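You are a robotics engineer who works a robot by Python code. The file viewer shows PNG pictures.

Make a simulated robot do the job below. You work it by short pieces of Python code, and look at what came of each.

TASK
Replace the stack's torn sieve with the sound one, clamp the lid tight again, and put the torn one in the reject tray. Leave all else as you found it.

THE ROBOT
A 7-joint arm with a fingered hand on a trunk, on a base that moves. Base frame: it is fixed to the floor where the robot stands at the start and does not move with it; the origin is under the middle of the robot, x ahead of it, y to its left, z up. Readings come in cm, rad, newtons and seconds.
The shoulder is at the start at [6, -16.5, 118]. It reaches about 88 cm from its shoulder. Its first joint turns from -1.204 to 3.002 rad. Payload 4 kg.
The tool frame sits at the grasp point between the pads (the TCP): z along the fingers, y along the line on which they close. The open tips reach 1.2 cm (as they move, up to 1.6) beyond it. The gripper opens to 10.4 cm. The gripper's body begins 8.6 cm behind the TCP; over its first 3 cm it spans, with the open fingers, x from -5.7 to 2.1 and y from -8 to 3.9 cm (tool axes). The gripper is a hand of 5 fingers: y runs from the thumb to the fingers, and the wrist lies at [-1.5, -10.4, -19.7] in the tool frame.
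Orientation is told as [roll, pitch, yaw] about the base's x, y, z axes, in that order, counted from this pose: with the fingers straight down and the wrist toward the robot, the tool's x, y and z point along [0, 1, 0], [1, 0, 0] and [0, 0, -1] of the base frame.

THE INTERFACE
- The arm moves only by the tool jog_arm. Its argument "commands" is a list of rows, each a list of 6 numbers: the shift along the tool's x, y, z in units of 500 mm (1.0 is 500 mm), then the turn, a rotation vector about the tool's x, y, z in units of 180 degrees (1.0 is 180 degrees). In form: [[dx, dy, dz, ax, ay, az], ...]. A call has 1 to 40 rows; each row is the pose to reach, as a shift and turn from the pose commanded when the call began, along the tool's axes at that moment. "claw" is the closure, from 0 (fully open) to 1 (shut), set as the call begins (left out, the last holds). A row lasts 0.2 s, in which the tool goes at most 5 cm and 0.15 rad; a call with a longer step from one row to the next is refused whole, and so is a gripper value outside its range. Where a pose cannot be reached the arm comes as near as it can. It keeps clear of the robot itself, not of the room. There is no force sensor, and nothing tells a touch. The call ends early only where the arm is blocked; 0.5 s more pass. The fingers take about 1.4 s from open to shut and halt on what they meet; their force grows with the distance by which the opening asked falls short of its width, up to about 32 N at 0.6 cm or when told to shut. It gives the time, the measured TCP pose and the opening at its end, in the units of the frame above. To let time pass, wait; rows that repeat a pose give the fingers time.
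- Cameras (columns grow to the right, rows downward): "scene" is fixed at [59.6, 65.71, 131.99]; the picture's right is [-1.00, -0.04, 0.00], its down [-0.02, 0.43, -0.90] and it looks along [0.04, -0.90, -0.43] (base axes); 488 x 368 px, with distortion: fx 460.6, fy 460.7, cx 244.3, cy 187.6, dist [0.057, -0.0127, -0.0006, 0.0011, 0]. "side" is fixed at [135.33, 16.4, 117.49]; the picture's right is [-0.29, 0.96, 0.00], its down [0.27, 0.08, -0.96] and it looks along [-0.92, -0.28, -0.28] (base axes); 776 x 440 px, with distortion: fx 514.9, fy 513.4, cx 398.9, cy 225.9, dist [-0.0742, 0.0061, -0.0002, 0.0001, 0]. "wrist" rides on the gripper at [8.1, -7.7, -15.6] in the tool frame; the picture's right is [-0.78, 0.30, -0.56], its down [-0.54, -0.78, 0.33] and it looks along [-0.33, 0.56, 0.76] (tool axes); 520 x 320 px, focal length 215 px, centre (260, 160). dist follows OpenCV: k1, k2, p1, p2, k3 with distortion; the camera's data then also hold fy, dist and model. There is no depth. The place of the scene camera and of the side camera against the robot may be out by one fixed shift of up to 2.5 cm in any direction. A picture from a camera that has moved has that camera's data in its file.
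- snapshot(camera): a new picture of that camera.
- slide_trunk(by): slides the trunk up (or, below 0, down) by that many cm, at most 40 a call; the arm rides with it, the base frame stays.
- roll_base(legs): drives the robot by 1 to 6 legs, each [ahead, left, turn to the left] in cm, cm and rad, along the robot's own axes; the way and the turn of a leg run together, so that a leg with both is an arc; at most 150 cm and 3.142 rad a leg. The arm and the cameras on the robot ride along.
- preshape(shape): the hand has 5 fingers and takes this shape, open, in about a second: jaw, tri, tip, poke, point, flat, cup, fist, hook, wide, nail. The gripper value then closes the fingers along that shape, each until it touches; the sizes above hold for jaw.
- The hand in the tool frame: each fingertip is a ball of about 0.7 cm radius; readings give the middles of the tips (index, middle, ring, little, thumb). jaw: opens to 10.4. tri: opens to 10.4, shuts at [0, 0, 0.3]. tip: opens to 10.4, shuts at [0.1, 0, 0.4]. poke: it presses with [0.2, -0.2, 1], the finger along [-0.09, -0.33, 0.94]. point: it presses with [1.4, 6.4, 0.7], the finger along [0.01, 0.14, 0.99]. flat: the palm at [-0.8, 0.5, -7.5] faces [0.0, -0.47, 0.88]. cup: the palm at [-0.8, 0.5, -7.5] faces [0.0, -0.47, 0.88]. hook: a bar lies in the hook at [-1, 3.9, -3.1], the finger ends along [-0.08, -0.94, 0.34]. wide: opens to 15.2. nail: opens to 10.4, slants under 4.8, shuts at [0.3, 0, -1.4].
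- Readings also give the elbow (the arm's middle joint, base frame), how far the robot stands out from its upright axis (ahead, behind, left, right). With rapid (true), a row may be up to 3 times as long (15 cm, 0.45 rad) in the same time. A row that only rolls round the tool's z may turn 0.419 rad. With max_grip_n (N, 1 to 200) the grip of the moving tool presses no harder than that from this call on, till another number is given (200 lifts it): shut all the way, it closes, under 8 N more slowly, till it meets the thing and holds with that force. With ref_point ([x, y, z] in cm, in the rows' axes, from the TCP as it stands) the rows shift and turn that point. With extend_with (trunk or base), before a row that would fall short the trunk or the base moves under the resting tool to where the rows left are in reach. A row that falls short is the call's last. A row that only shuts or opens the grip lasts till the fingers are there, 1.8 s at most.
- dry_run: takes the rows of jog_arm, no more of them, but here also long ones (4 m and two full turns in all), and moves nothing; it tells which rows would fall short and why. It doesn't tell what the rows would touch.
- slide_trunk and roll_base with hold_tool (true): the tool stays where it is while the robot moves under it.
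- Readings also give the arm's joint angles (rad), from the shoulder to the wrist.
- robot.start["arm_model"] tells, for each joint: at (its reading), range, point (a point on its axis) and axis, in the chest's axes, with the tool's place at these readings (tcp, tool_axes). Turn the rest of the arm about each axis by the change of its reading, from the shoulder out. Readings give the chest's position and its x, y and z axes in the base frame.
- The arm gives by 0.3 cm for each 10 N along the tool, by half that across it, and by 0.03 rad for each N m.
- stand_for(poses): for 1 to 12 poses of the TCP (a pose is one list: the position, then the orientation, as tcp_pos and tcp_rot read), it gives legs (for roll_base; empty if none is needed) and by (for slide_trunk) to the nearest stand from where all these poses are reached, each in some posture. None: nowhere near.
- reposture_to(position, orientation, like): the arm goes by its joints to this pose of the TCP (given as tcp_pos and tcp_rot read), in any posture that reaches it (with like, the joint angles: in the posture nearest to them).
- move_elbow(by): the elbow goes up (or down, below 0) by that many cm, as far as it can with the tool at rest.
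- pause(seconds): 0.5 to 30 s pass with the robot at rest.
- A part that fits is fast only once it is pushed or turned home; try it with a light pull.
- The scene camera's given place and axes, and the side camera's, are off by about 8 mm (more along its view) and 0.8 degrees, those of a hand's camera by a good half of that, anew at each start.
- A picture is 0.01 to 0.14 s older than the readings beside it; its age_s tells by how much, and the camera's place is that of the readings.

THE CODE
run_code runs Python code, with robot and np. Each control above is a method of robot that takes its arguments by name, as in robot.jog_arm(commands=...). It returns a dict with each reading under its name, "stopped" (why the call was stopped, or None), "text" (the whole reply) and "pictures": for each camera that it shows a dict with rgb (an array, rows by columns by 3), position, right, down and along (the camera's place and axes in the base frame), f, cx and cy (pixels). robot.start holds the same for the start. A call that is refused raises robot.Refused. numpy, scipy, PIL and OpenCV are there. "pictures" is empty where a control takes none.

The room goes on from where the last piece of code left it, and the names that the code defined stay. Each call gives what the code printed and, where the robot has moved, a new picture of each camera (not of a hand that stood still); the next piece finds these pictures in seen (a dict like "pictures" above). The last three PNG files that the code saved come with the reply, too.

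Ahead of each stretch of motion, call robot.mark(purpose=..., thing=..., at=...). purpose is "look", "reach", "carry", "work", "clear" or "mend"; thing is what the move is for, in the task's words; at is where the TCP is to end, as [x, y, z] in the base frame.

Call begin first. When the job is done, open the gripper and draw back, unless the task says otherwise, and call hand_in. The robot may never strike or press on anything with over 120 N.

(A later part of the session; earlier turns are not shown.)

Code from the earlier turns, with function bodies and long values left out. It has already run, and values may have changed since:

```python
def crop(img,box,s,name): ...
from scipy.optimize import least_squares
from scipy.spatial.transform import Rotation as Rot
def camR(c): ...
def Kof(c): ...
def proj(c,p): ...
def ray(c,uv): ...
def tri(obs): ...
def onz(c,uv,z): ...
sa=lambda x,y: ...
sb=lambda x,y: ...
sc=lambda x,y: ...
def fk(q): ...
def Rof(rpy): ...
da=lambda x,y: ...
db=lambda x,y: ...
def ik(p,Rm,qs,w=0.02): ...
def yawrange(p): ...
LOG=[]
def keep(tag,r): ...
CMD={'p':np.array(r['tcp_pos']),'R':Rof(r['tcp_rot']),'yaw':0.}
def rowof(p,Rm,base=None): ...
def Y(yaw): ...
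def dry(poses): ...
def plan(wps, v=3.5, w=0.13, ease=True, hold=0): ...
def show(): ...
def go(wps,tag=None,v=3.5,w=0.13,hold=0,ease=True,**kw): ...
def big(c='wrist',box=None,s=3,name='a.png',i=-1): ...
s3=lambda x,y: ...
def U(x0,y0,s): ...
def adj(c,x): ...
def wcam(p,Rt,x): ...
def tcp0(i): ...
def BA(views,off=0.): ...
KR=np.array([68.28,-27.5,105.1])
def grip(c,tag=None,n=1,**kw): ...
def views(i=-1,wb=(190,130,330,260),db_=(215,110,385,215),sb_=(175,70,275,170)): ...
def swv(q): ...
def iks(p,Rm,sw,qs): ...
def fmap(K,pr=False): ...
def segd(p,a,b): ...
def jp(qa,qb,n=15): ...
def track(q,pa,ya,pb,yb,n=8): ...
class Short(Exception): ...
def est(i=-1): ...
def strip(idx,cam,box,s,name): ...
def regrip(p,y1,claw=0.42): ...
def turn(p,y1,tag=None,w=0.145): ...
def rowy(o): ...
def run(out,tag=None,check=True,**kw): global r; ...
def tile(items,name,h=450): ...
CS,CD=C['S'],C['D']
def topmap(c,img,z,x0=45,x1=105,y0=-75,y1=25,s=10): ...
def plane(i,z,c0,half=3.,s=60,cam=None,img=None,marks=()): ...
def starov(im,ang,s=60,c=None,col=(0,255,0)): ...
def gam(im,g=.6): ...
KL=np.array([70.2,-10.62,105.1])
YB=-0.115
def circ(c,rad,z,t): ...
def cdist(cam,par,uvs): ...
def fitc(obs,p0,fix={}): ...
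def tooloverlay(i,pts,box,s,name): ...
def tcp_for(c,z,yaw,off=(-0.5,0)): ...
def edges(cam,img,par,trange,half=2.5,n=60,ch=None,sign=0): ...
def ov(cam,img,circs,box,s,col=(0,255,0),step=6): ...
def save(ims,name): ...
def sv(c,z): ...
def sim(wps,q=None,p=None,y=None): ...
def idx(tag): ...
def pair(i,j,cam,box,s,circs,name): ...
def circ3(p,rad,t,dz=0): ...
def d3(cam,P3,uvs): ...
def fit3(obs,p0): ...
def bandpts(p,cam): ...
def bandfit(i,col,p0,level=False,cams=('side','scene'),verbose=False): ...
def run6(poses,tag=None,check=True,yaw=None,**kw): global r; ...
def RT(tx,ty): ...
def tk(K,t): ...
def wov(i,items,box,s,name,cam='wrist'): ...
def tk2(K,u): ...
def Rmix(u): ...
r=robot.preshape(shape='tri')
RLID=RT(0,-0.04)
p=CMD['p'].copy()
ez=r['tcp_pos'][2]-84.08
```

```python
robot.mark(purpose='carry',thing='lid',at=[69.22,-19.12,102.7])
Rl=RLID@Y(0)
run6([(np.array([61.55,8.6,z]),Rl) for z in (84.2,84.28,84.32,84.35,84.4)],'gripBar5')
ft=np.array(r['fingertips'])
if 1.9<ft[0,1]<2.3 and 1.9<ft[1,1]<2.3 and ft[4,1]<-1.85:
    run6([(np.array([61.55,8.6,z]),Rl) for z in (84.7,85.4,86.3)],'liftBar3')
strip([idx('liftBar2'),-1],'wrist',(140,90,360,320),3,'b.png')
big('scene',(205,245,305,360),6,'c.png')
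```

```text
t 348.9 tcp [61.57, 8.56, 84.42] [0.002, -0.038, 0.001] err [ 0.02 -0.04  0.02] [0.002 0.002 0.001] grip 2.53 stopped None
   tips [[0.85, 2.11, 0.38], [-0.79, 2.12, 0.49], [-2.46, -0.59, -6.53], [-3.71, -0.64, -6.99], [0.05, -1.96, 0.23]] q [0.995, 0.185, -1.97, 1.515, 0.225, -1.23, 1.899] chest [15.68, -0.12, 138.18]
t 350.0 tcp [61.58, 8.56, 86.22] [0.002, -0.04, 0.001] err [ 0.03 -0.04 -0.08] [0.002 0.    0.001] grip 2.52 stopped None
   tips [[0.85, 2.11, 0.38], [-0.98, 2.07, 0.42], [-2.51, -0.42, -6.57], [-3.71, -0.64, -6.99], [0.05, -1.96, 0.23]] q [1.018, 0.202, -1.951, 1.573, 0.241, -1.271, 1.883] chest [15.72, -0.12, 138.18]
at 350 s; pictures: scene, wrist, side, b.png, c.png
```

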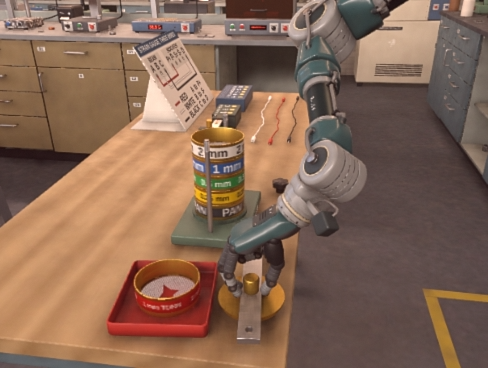

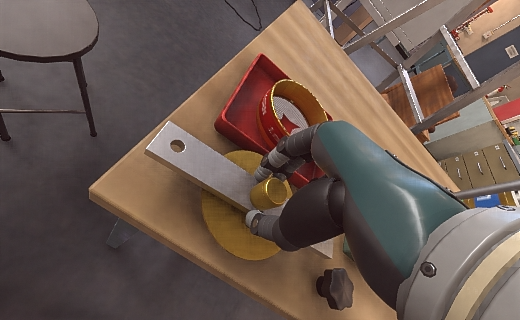

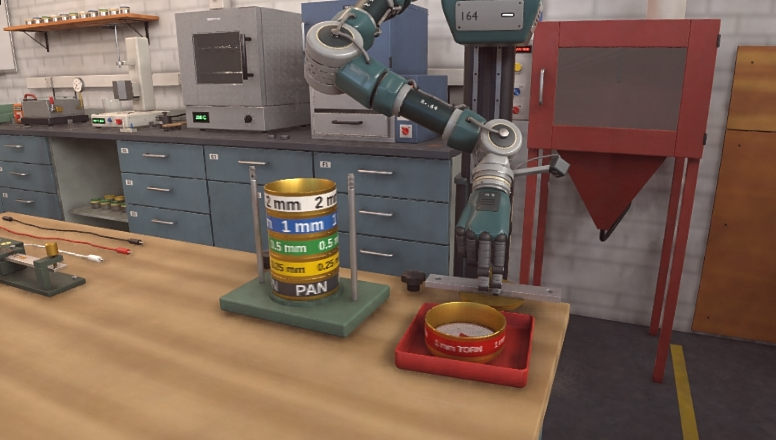

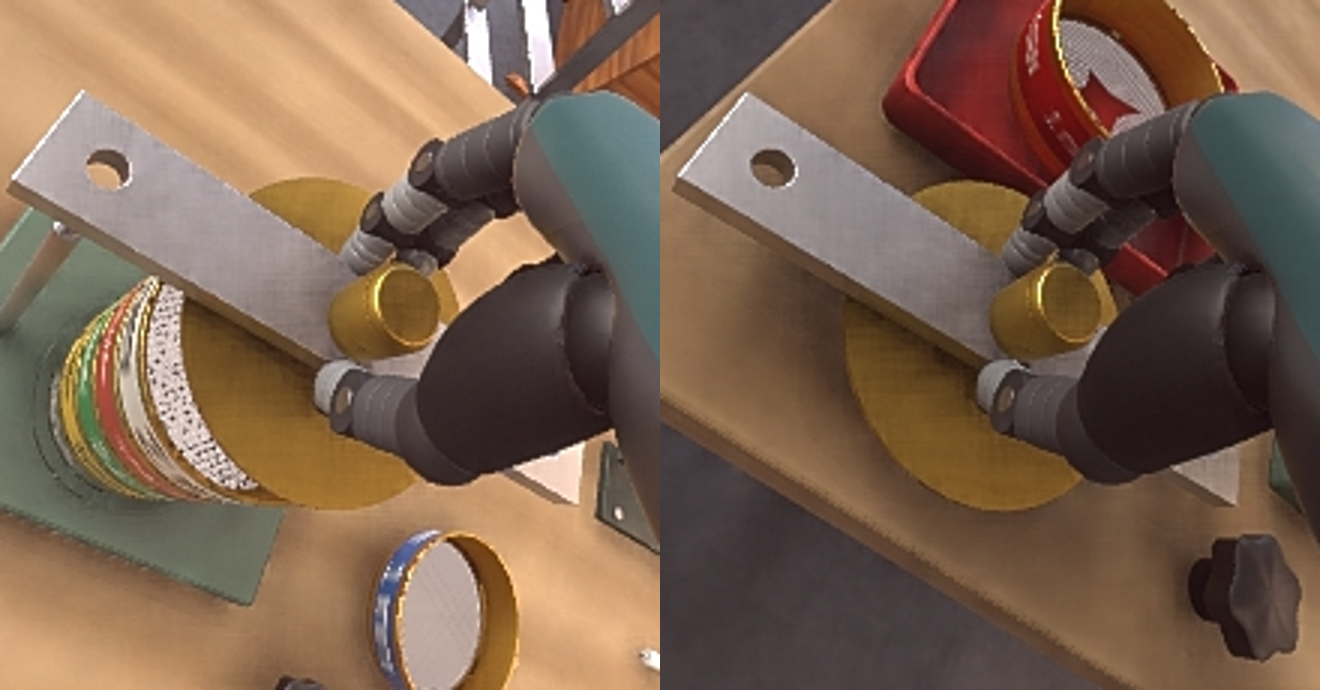

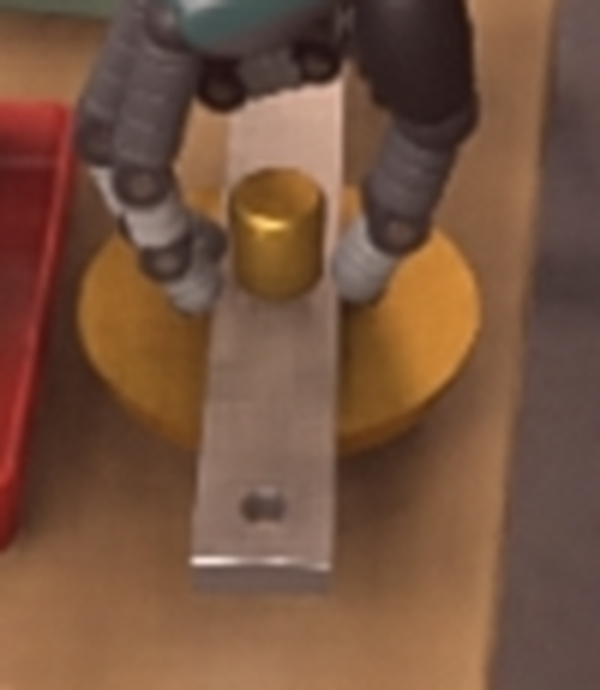

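```python
Rrel=Y(0).T@RLID@Y(0)
def goR(wps,Rrel,tag=None,v=3.5,w=0.13,hold=0,ease=True,**kw):
    out=plan(wps,v,w,ease,hold)
    return run6([(o[:3],Y(o[3])@Rrel) for o in out],tag,yaw=out[-1][3],**kw)
CMD['yaw']=0.0
goR([((61.55,8.6,92),0),((61.9,7.5,101),-0.01),((63,3.5,106.3),-0.03),((65,-3.5,107.8),-0.06),((68.5,-16.5,107.8),-0.11),((69.2,-19.0,107),YB),((69.23,-19.12,105.25),YB)],Rrel,'overRods',v=3.0)
i1,i2=idx('liftBar1'),idx('liftBar2')
strip([i1,-1,i2],'wrist',(135,110,225,200),5,'a.png')
strip([i1,-1,i2],'side',(232,145,372,205),3.5,'b.png')
strip([i1,-1,i2],'scene',(185,95,255,170),7,'c.png')
```

```text
t 354.0 tcp [69.16, -19.21, 105.15] [0.0, -0.036, -0.116] err [-0.07 -0.09 -0.1 ] [ 0.     0.004 -0.001] grip 1.96 stopped None
   tips [[1.02, 1.81, 0.34], [-0.96, 1.68, 0.28], [-2.51, -0.42, -6.57], [-3.71, -0.64, -6.99], [-0.02, -1.33, 0.22]] q [1.382, 1.014, -1.777, 2.009, 0.606, -1.091, 1.433] chest [15.67, -0.53, 138.36]
at 354 s; pictures: scene, wrist, side, a.png, b.png, c.png
```

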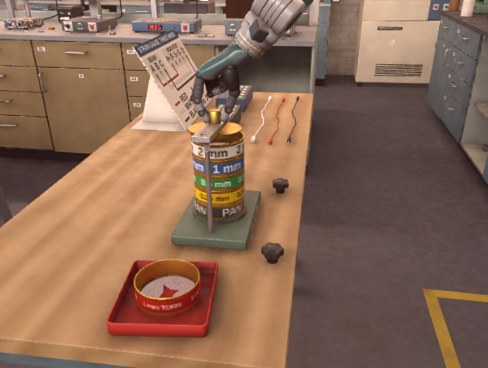

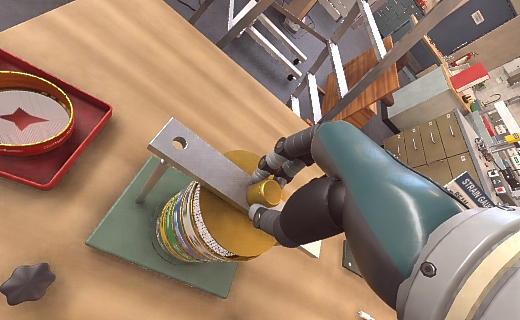

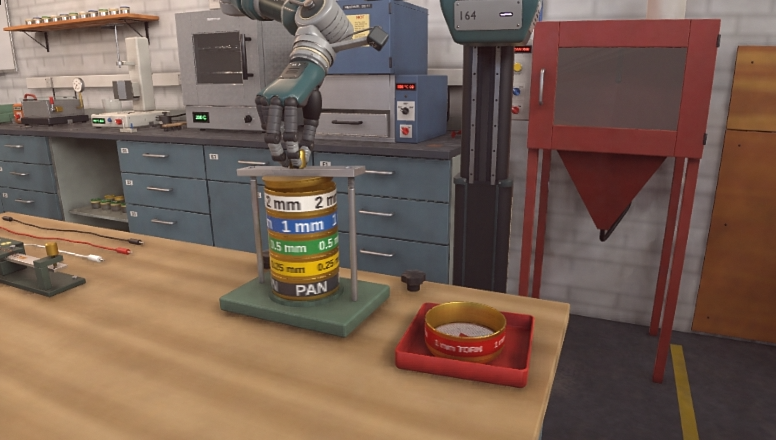

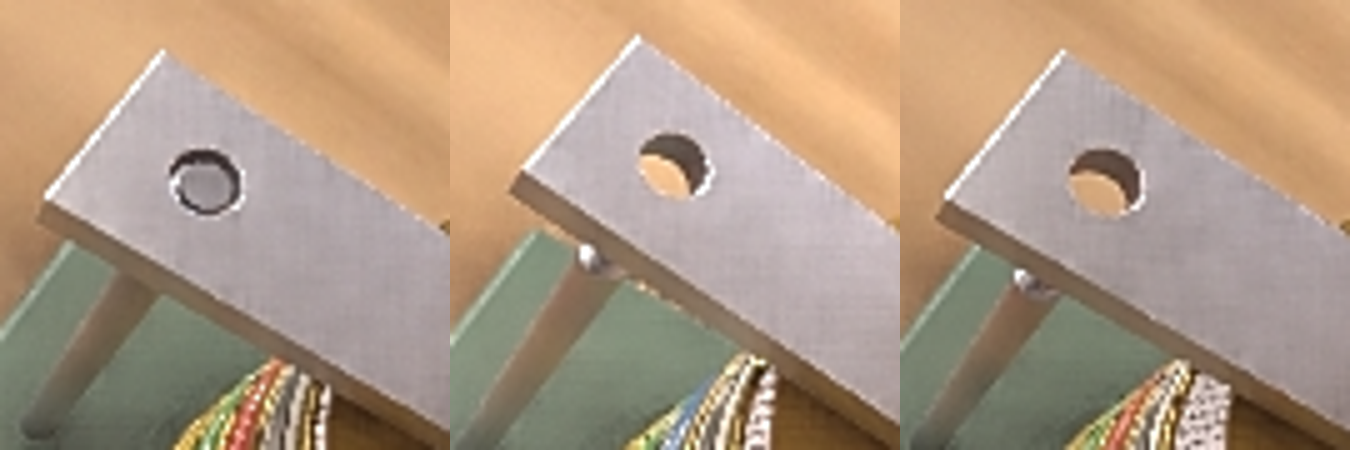

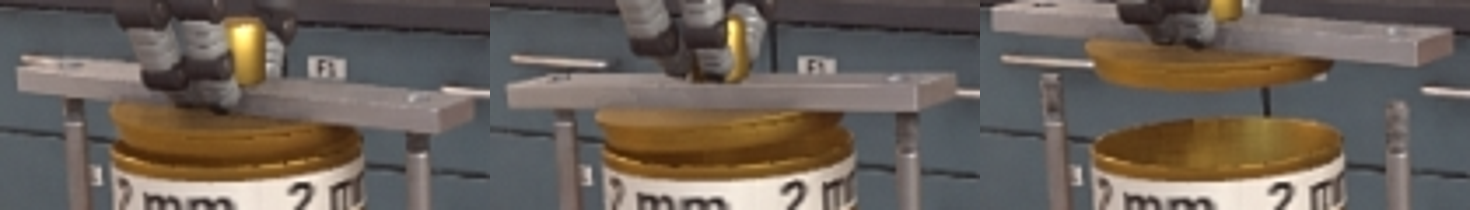

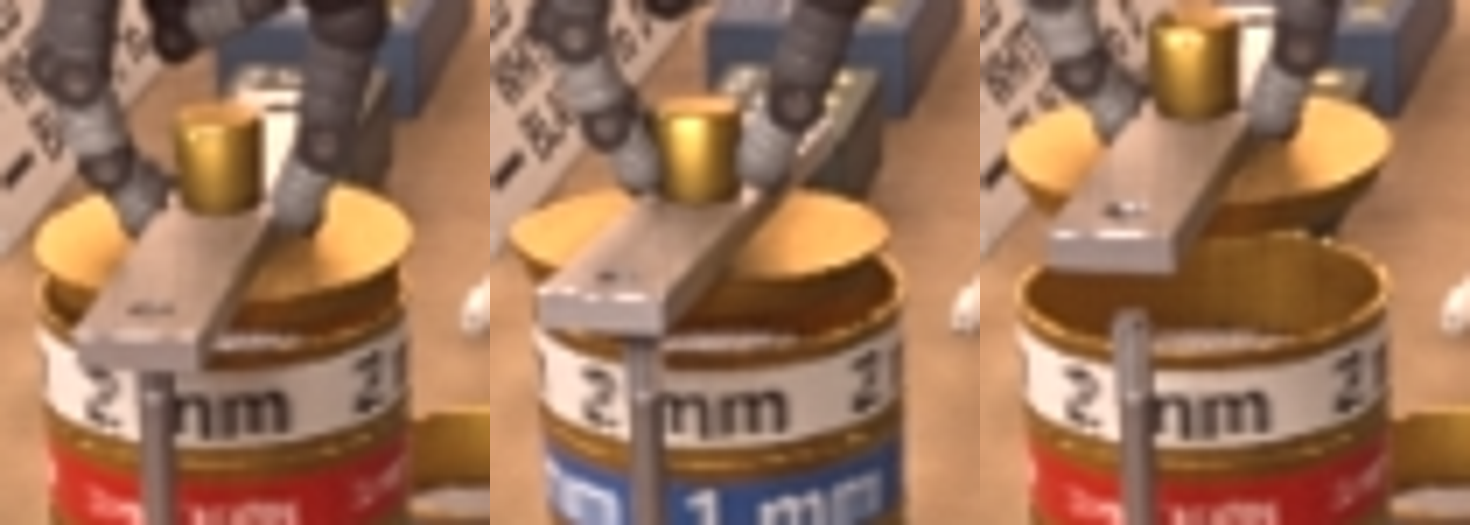

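```python
keep('overRods2',r)
big('side',(230,140,375,205),9,'a.png')
big('scene',(185,100,255,165),14,'b.png')
big('wrist',(130,105,335,275),6,'c.png')
```

```text
at 354 s; pictures: a.png, b.png, c.png
```

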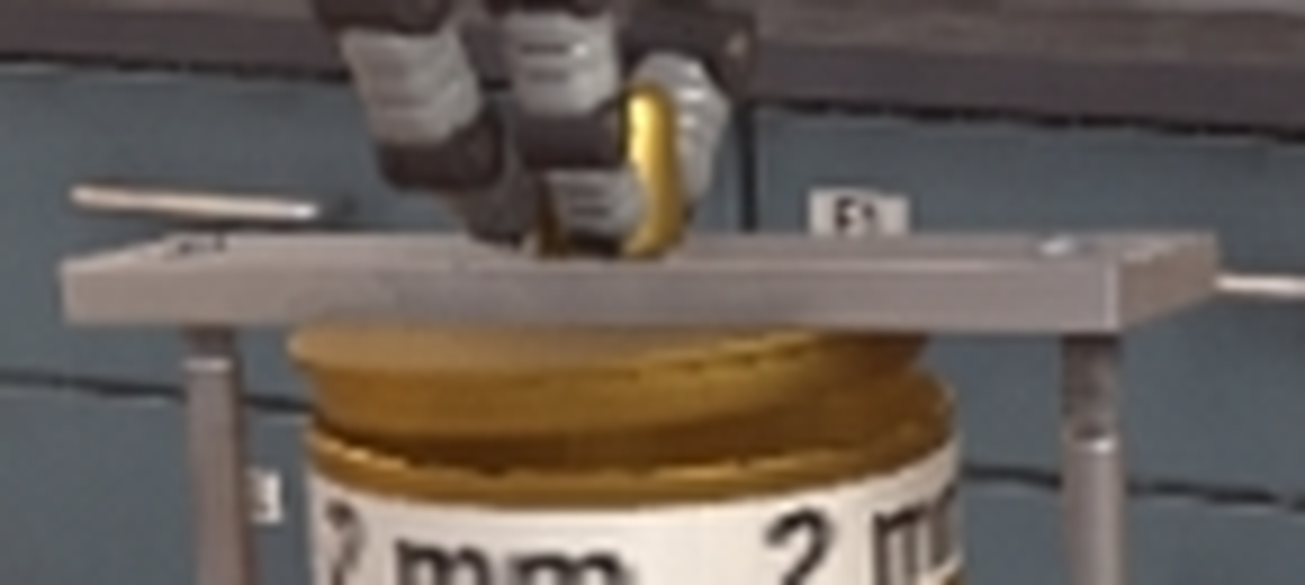

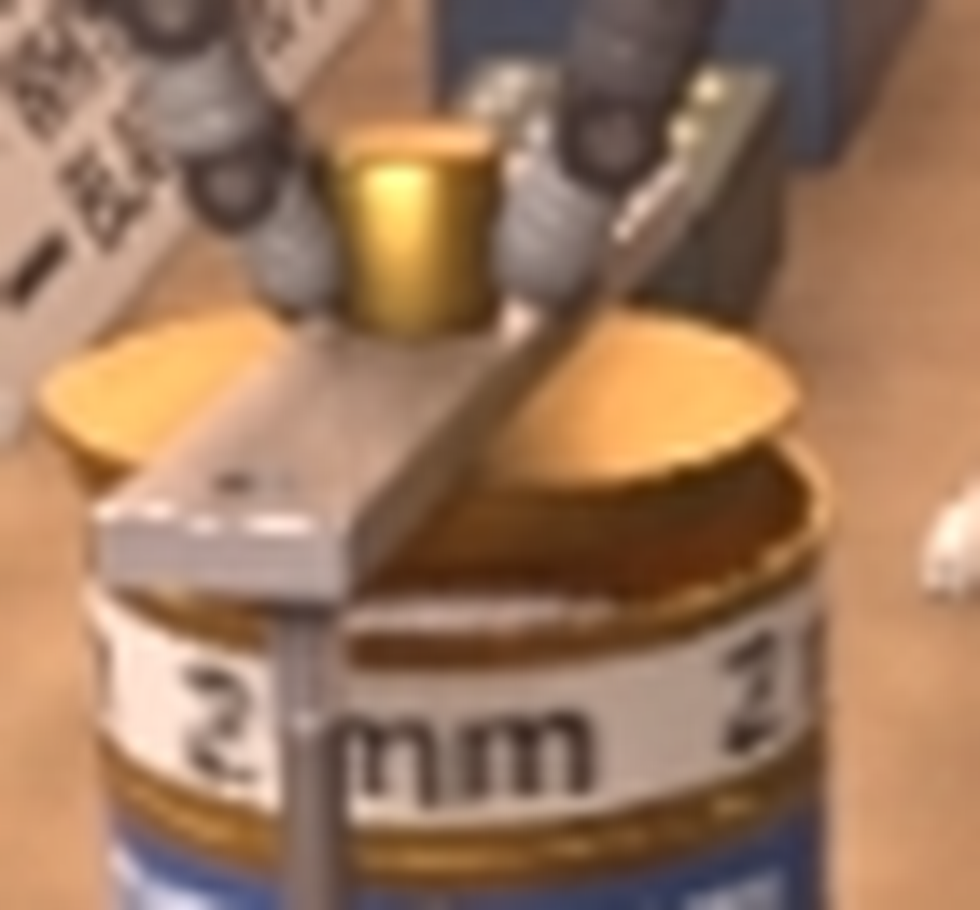

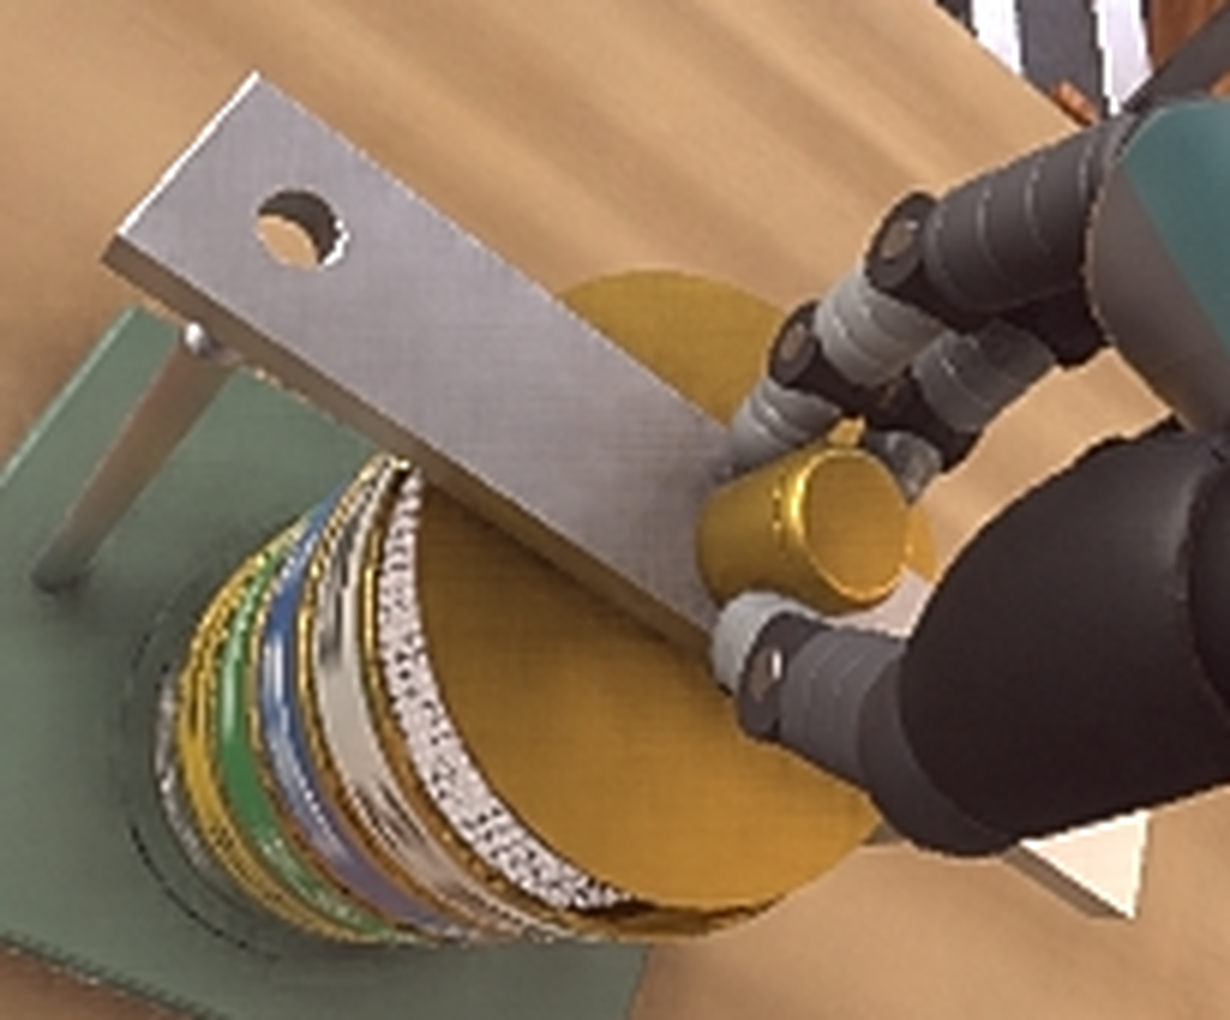

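```python
i=idx('gripBar2')
big('side',(230,150,375,215),9,'a.png',i)
big('scene',(185,105,255,170),14,'b.png',i)
big('wrist',(130,105,335,275),6,'c.png',i)
```

```text
at 354 s; pictures: a.png, b.png, c.png
```

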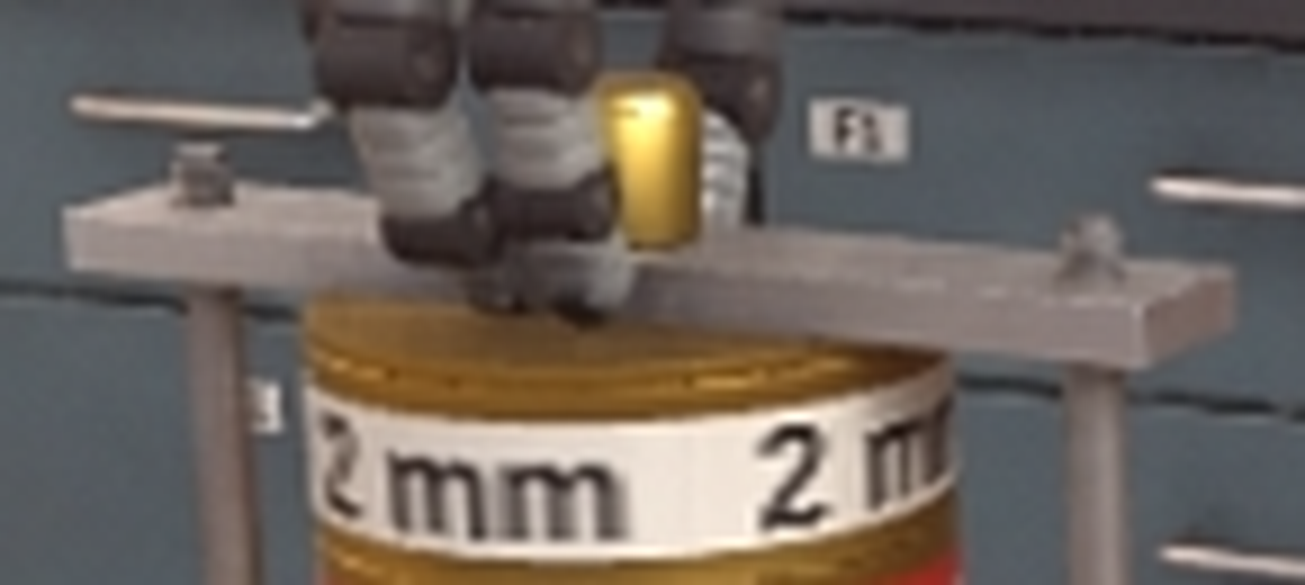

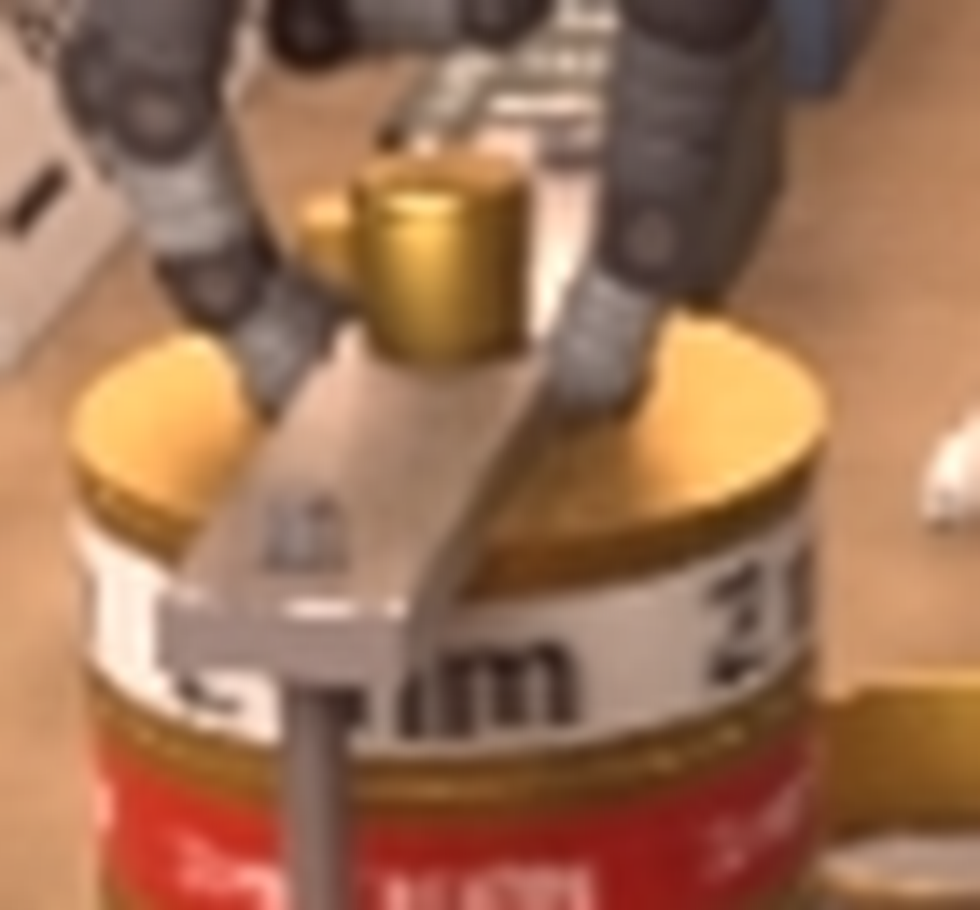

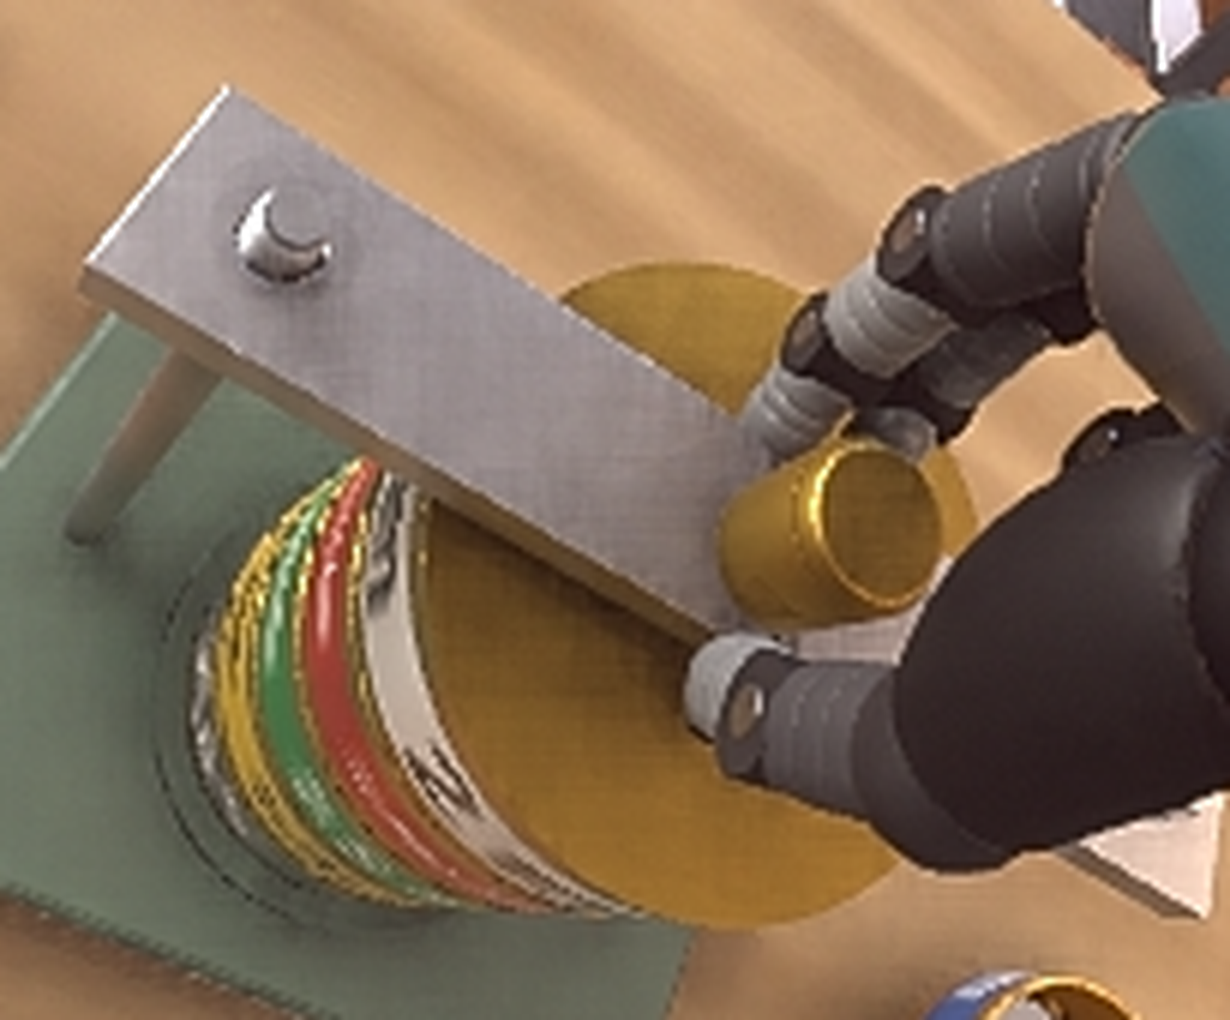

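```python
def px(box,s,d): return {k:np.array([box[0]+v[0]/s-.5,box[1]+v[1]/s-.5]) for k,v in d.items()}
def lidpts(dim):
    L,Wd,T,H,Kh=dim
    return dict(A=(Wd,L,0),B=(-Wd,L,0),C=(-Wd,-L,0),D=(Wd,-L,0),Ab=(Wd,L,-T),Bb=(-Wd,L,-T),Cb=(-Wd,-L,-T),Db=(Wd,-L,-T),HL=(0,H,0),HR=(0,-H,0),K=(0,0,Kh))
def lidres(pose,dim,obs):
    Rm=Rot.from_euler('xyz',pose[3:]).as_matrix();P=lidpts(dim);res=[]
    for cam,d in obs:
        for k,uv in d.items(): res.append(proj(cam,(pose[:3]+Rm@np.array(P[k]))[None])[0]-uv)
    return np.concatenate(res)
iref=idx('gripBar2');inow=len(LOG)-1
oref=[(CD,px((230,150),9,dict(D=(64,210),Db=(70,267),A=(1140,305),Ab=(1142,369),B=(1233,270),Bb=(1235,333)))),
      (CS,px((185,105),14,dict(A=(160,602),Ab=(163,674),B=(405,612),Bb=(405,688),K=(442,175)))),
      (est(iref)[2],px((130,105),6,dict(A=(227,87),B=(87,263),Bb=(78,292),HL=(285,238),C=(1205,918),K=(878,522))))]
onow=[(CD,px((230,140),9,dict(D=(62,267),Db=(67,322),A=(1112,262),Ab=(1115,332),B=(1215,235),Bb=(1218,298),HL=(1062,246)))),
      (CS,px((185,100),14,dict(A=(100,517),Ab=(103,585),B=(348,528),Bb=(347,603),HL=(238,483),K=(418,142)))),
      (est(inow)[2],px((130,105),6,dict(A=(256,72),B=(119,235),Bb=(103,264),HL=(302,228),C=(1133,916),K=(853,522))))]
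def f(x): return np.r_[lidres(x[:6],x[12:],oref),lidres(x[6:12],x[12:],onow)]
s=least_squares(f,np.r_[69.28,-19.12,102.7,0,0,-0.115,69.7,-19.2,104.2,0.07,0,-0.17,10.3,1.5,1,8.5,2.5],loss='soft_l1',f_scale=.5)
print(s.x[:6],s.x[6:12],s.x[12:]);print(s.fun.round(1))
DIM=s.x[12:];LREF=s.x[:6].copy();LN=s.x[6:12].copy()
def holes(pose):
    Rm=Rot.from_euler('xyz',pose[3:]).as_matrix()
    return [pose[:3]+Rm@np.array([0,sg*DIM[3],dz]) for sg in(1,-1) for dz in (0,-DIM[2])]
print(np.array(holes(LREF)));print(np.array(holes(LN)));print(KL,KR)
for sub in ([0,1],[2],[0,2],[1,2]):
    a=least_squares(lambda x:lidres(x,DIM,[oref[k] for k in sub]),LREF).x;b_=least_squares(lambda x:lidres(x,DIM,[onow[k] for k in sub]),LN).x
    print(sub,b_-a,(np.array(holes(b_))-np.array(holes(a)))[[1,2]].round(2).tolist())
```

```text
[ 69.371 -19.103 102.734  -0.003  -0.009  -0.111] [ 69.677 -19.211 104.076   0.067  -0.004  -0.142] [10.026  1.542  1.003  8.352  2.433]
[ 0.2 -0.   0.   0.2 -0.2 -0.1 -0.3  0.1 -0.2 -0.2 -0.3 -0.1 -0.4 -0.3
 -0.4 -0.1 -0.7  0.  -0.5 -0.1 -0.4 -0.2  0.1  0.1 -0.1  0.  -0.4 -0.
 -0.6  1.3  0.2 -0.2 -0.   0.2 -0.5 -0.5 -0.1 -0.  -0.7  0.3 -0.4  0.
 -0.9 -0.3 -0.6  0.  -0.2  0.2 -0.1 -0.8 -0.1 -0.  -0.6 -0.5 -0.4 -0.2
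  1.2 -0.4 -0.3 -0.1 -0.3  0.7 -0.4 -0.1 -0.9 -0.2 -0.4  0.3 -0.5  0.
 -0.1 -0. ]
[[ 70.293 -10.803 102.705]
 [ 70.301 -10.807 101.702]
 [ 68.448 -27.404 102.763]
 [ 68.456 -27.408 101.759]]
[[ 70.858 -10.963 104.637]
 [ 70.871 -10.897 103.636]
 [ 68.496 -27.46  103.515]
 [ 68.51  -27.394 102.513]]
[ 70.2  -10.62 105.1 ] [ 68.28 -27.5  105.1 ]
[0, 1] [ 0.356 -0.026  1.328  0.074  0.    -0.034] [[0.64, -0.01, 1.95], [0.08, 0.03, 0.71]]
[2] [ 0.323 -0.126  1.386  0.064 -0.022 -0.033] [[0.61, -0.11, 1.92], [0.07, -0.08, 0.86]]
[0, 2] [ 0.293 -0.112  1.349  0.072  0.008 -0.031] [[0.54, -0.09, 1.95], [0.04, -0.06, 0.75]]
[1, 2] [ 0.334 -0.126  1.36   0.062 -0.014 -0.033] [[0.62, -0.12, 1.88], [0.07, -0.08, 0.84]]
at 354 s; pictures: none, as the robot has not moved
```

```python
PV=np.array([68.47,-27.42,103.0]);ph=CMD['p'].copy();Rh=CMD['R'].copy()
ax=Y(YB)@np.array([0,1.,0])   # horizontal, across the bar
def lidmove(yaw,tilt,d):
    Rc=Rot.from_rotvec(ax*tilt).as_matrix()@Rot.from_rotvec([0,0,yaw]).as_matrix()
    return (PV+Rc@(ph-PV)+np.array(d),Rc@Rh)
robot.mark(purpose='mend',thing='lid: bring its left hole over the rod',at=[float(x) for x in lidmove(0.035,-0.03,(-0.04,0.03,0))[0]])
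run6([lidmove(0.015,0,(-0.01,0.01,0)),lidmove(0.03,0,(-0.03,0.03,0)),lidmove(0.035,-0.005,(-0.04,0.03,0)),lidmove(0.035,-0.018,(-0.04,0.03,0)),lidmove(0.035,-0.03,(-0.04,0.03,0))],'lidSwing')
big('side',(230,140,375,205),9,'a.png')
big('scene',(185,100,255,165),14,'b.png')
big('wrist',(130,105,335,275),6,'c.png')
```

```text
t 355.4 tcp [68.96, -19.01, 104.9] [-0.033, -0.04, -0.078] err [ 0.05 -0.   -0.1 ] [-0.003 -0.001  0.001] grip 1.97 stopped None
   tips [[0.84, 1.7, 0.21], [-0.9, 1.69, 0.31], [-2.51, -0.42, -6.57], [-3.71, -0.64, -6.99], [-0.01, -1.4, 0.11]] q [1.382, 1.009, -1.785, 2.016, 0.59, -1.1, 1.401] chest [15.68, -0.52, 138.36]
at 355 s; pictures: scene, wrist, side, a.png, b.png, c.png
```

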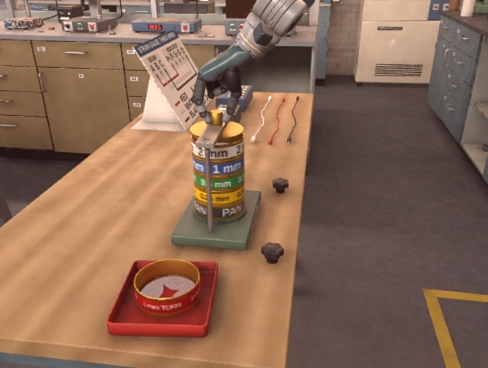

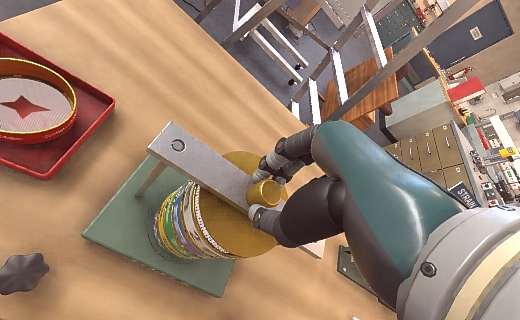

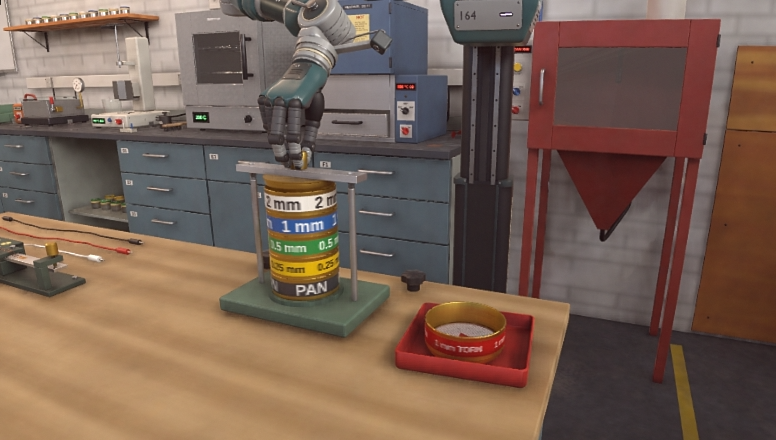

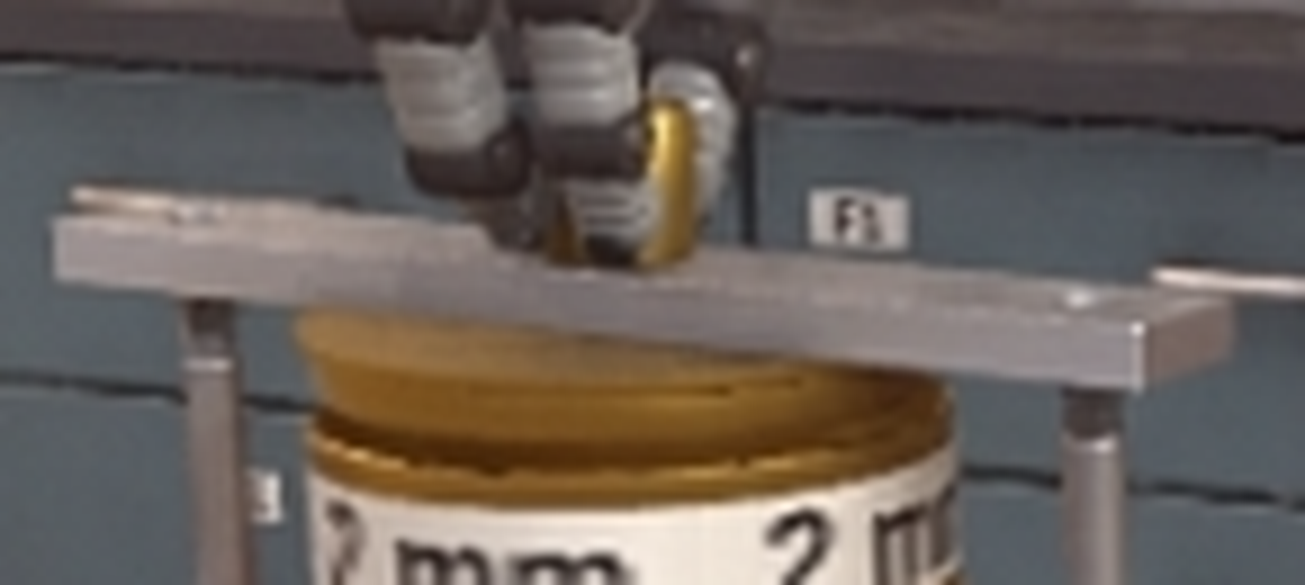

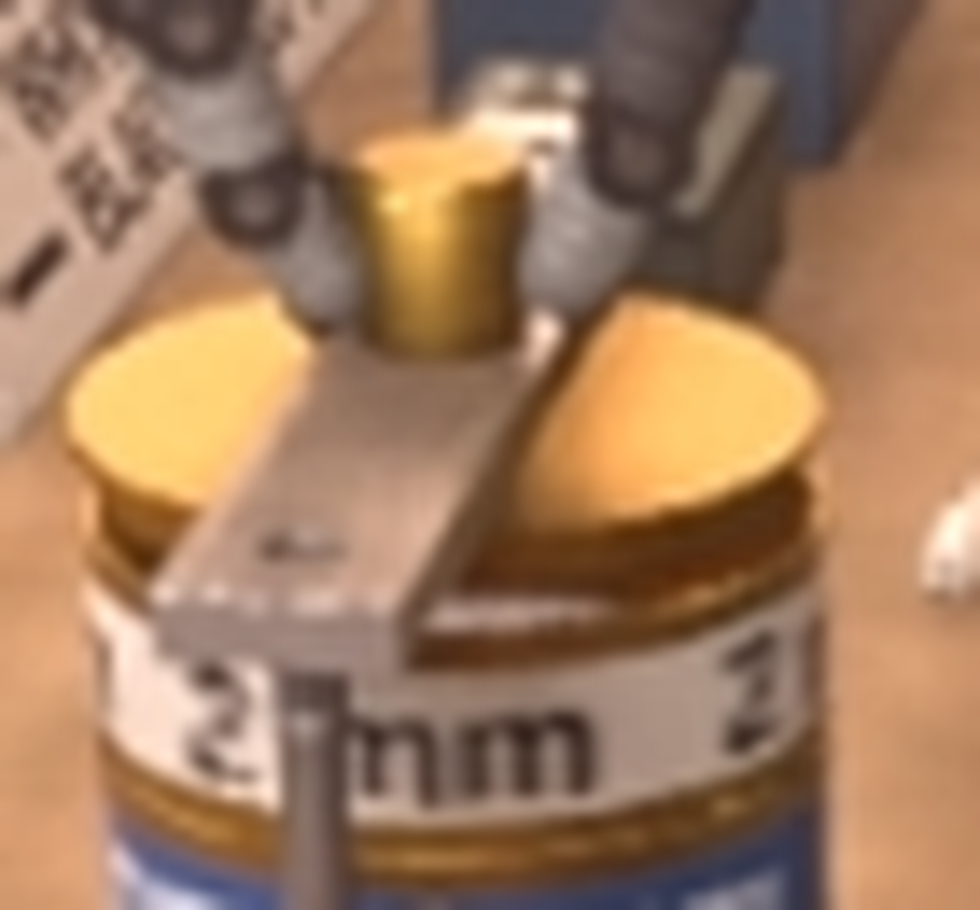

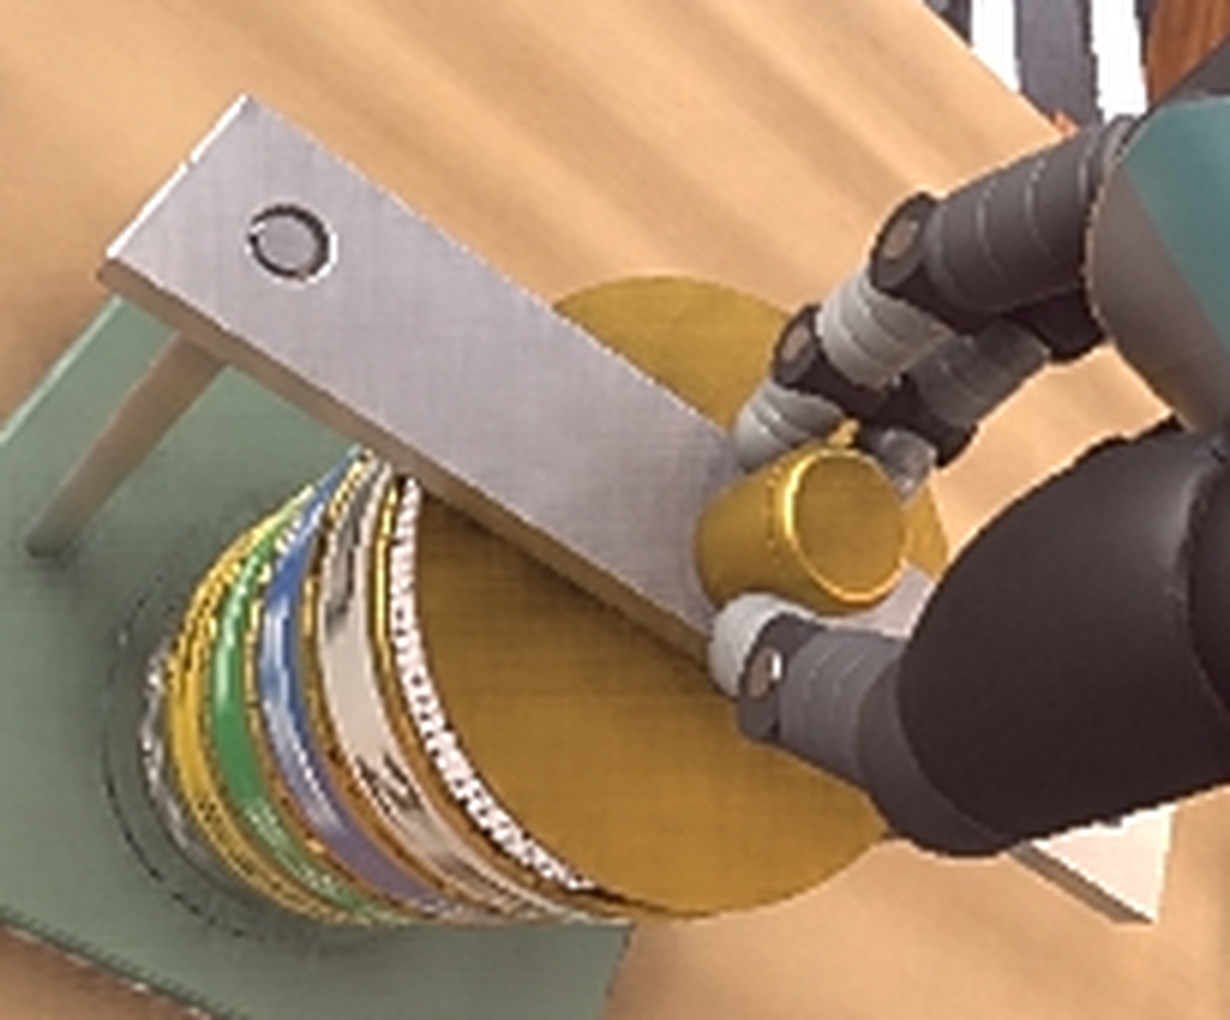

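```python
p=CMD['p'].copy();Rn=CMD['R'].copy()
robot.mark(purpose='carry',thing='lid',at=[float(x) for x in p+[-0.14,0.02,-1.2]])
run6([(p+d,Rn) for d in ([-0.1,0.02,-0.1],[-0.14,0.02,-0.3],[-0.14,0.02,-0.6],[-0.14,0.02,-0.95],[-0.14,0.02,-1.2])],'lidDown')
big('side',(230,150,375,215),9,'a.png')
big('scene',(185,105,255,170),14,'b.png')
big('wrist',(130,105,335,275),6,'c.png')
print(bandfit(-1,'white',[69.25,-19.12,101.5,0,0]),bandfit(-1,'blue',[69.2,-19.1,98.3,0,0]),bandfit(-1,'green',[69.1,-19.2,95.13,0,0]))
```

```text
t 356.6 tcp [68.86, -18.94, 103.91] [-0.028, -0.041, -0.078] err [0.09 0.05 0.11] [ 0.002 -0.002  0.001] grip 1.97 stopped None
   tips [[0.84, 1.7, 0.21], [-0.9, 1.69, 0.31], [-2.51, -0.42, -6.57], [-3.71, -0.64, -6.99], [-0.09, -1.42, 0.16]] q [1.354, 1.002, -1.787, 2.002, 0.562, -1.086, 1.417] chest [15.68, -0.52, 138.37]
[ 69.18  -19.121 101.449  -0.007   0.001] [ 69.145 -19.062  98.291  -0.003   0.002] [ 69.103 -19.211  95.14   -0.026   0.002]
at 357 s; pictures: scene, wrist, side, a.png, b.png, c.png
```

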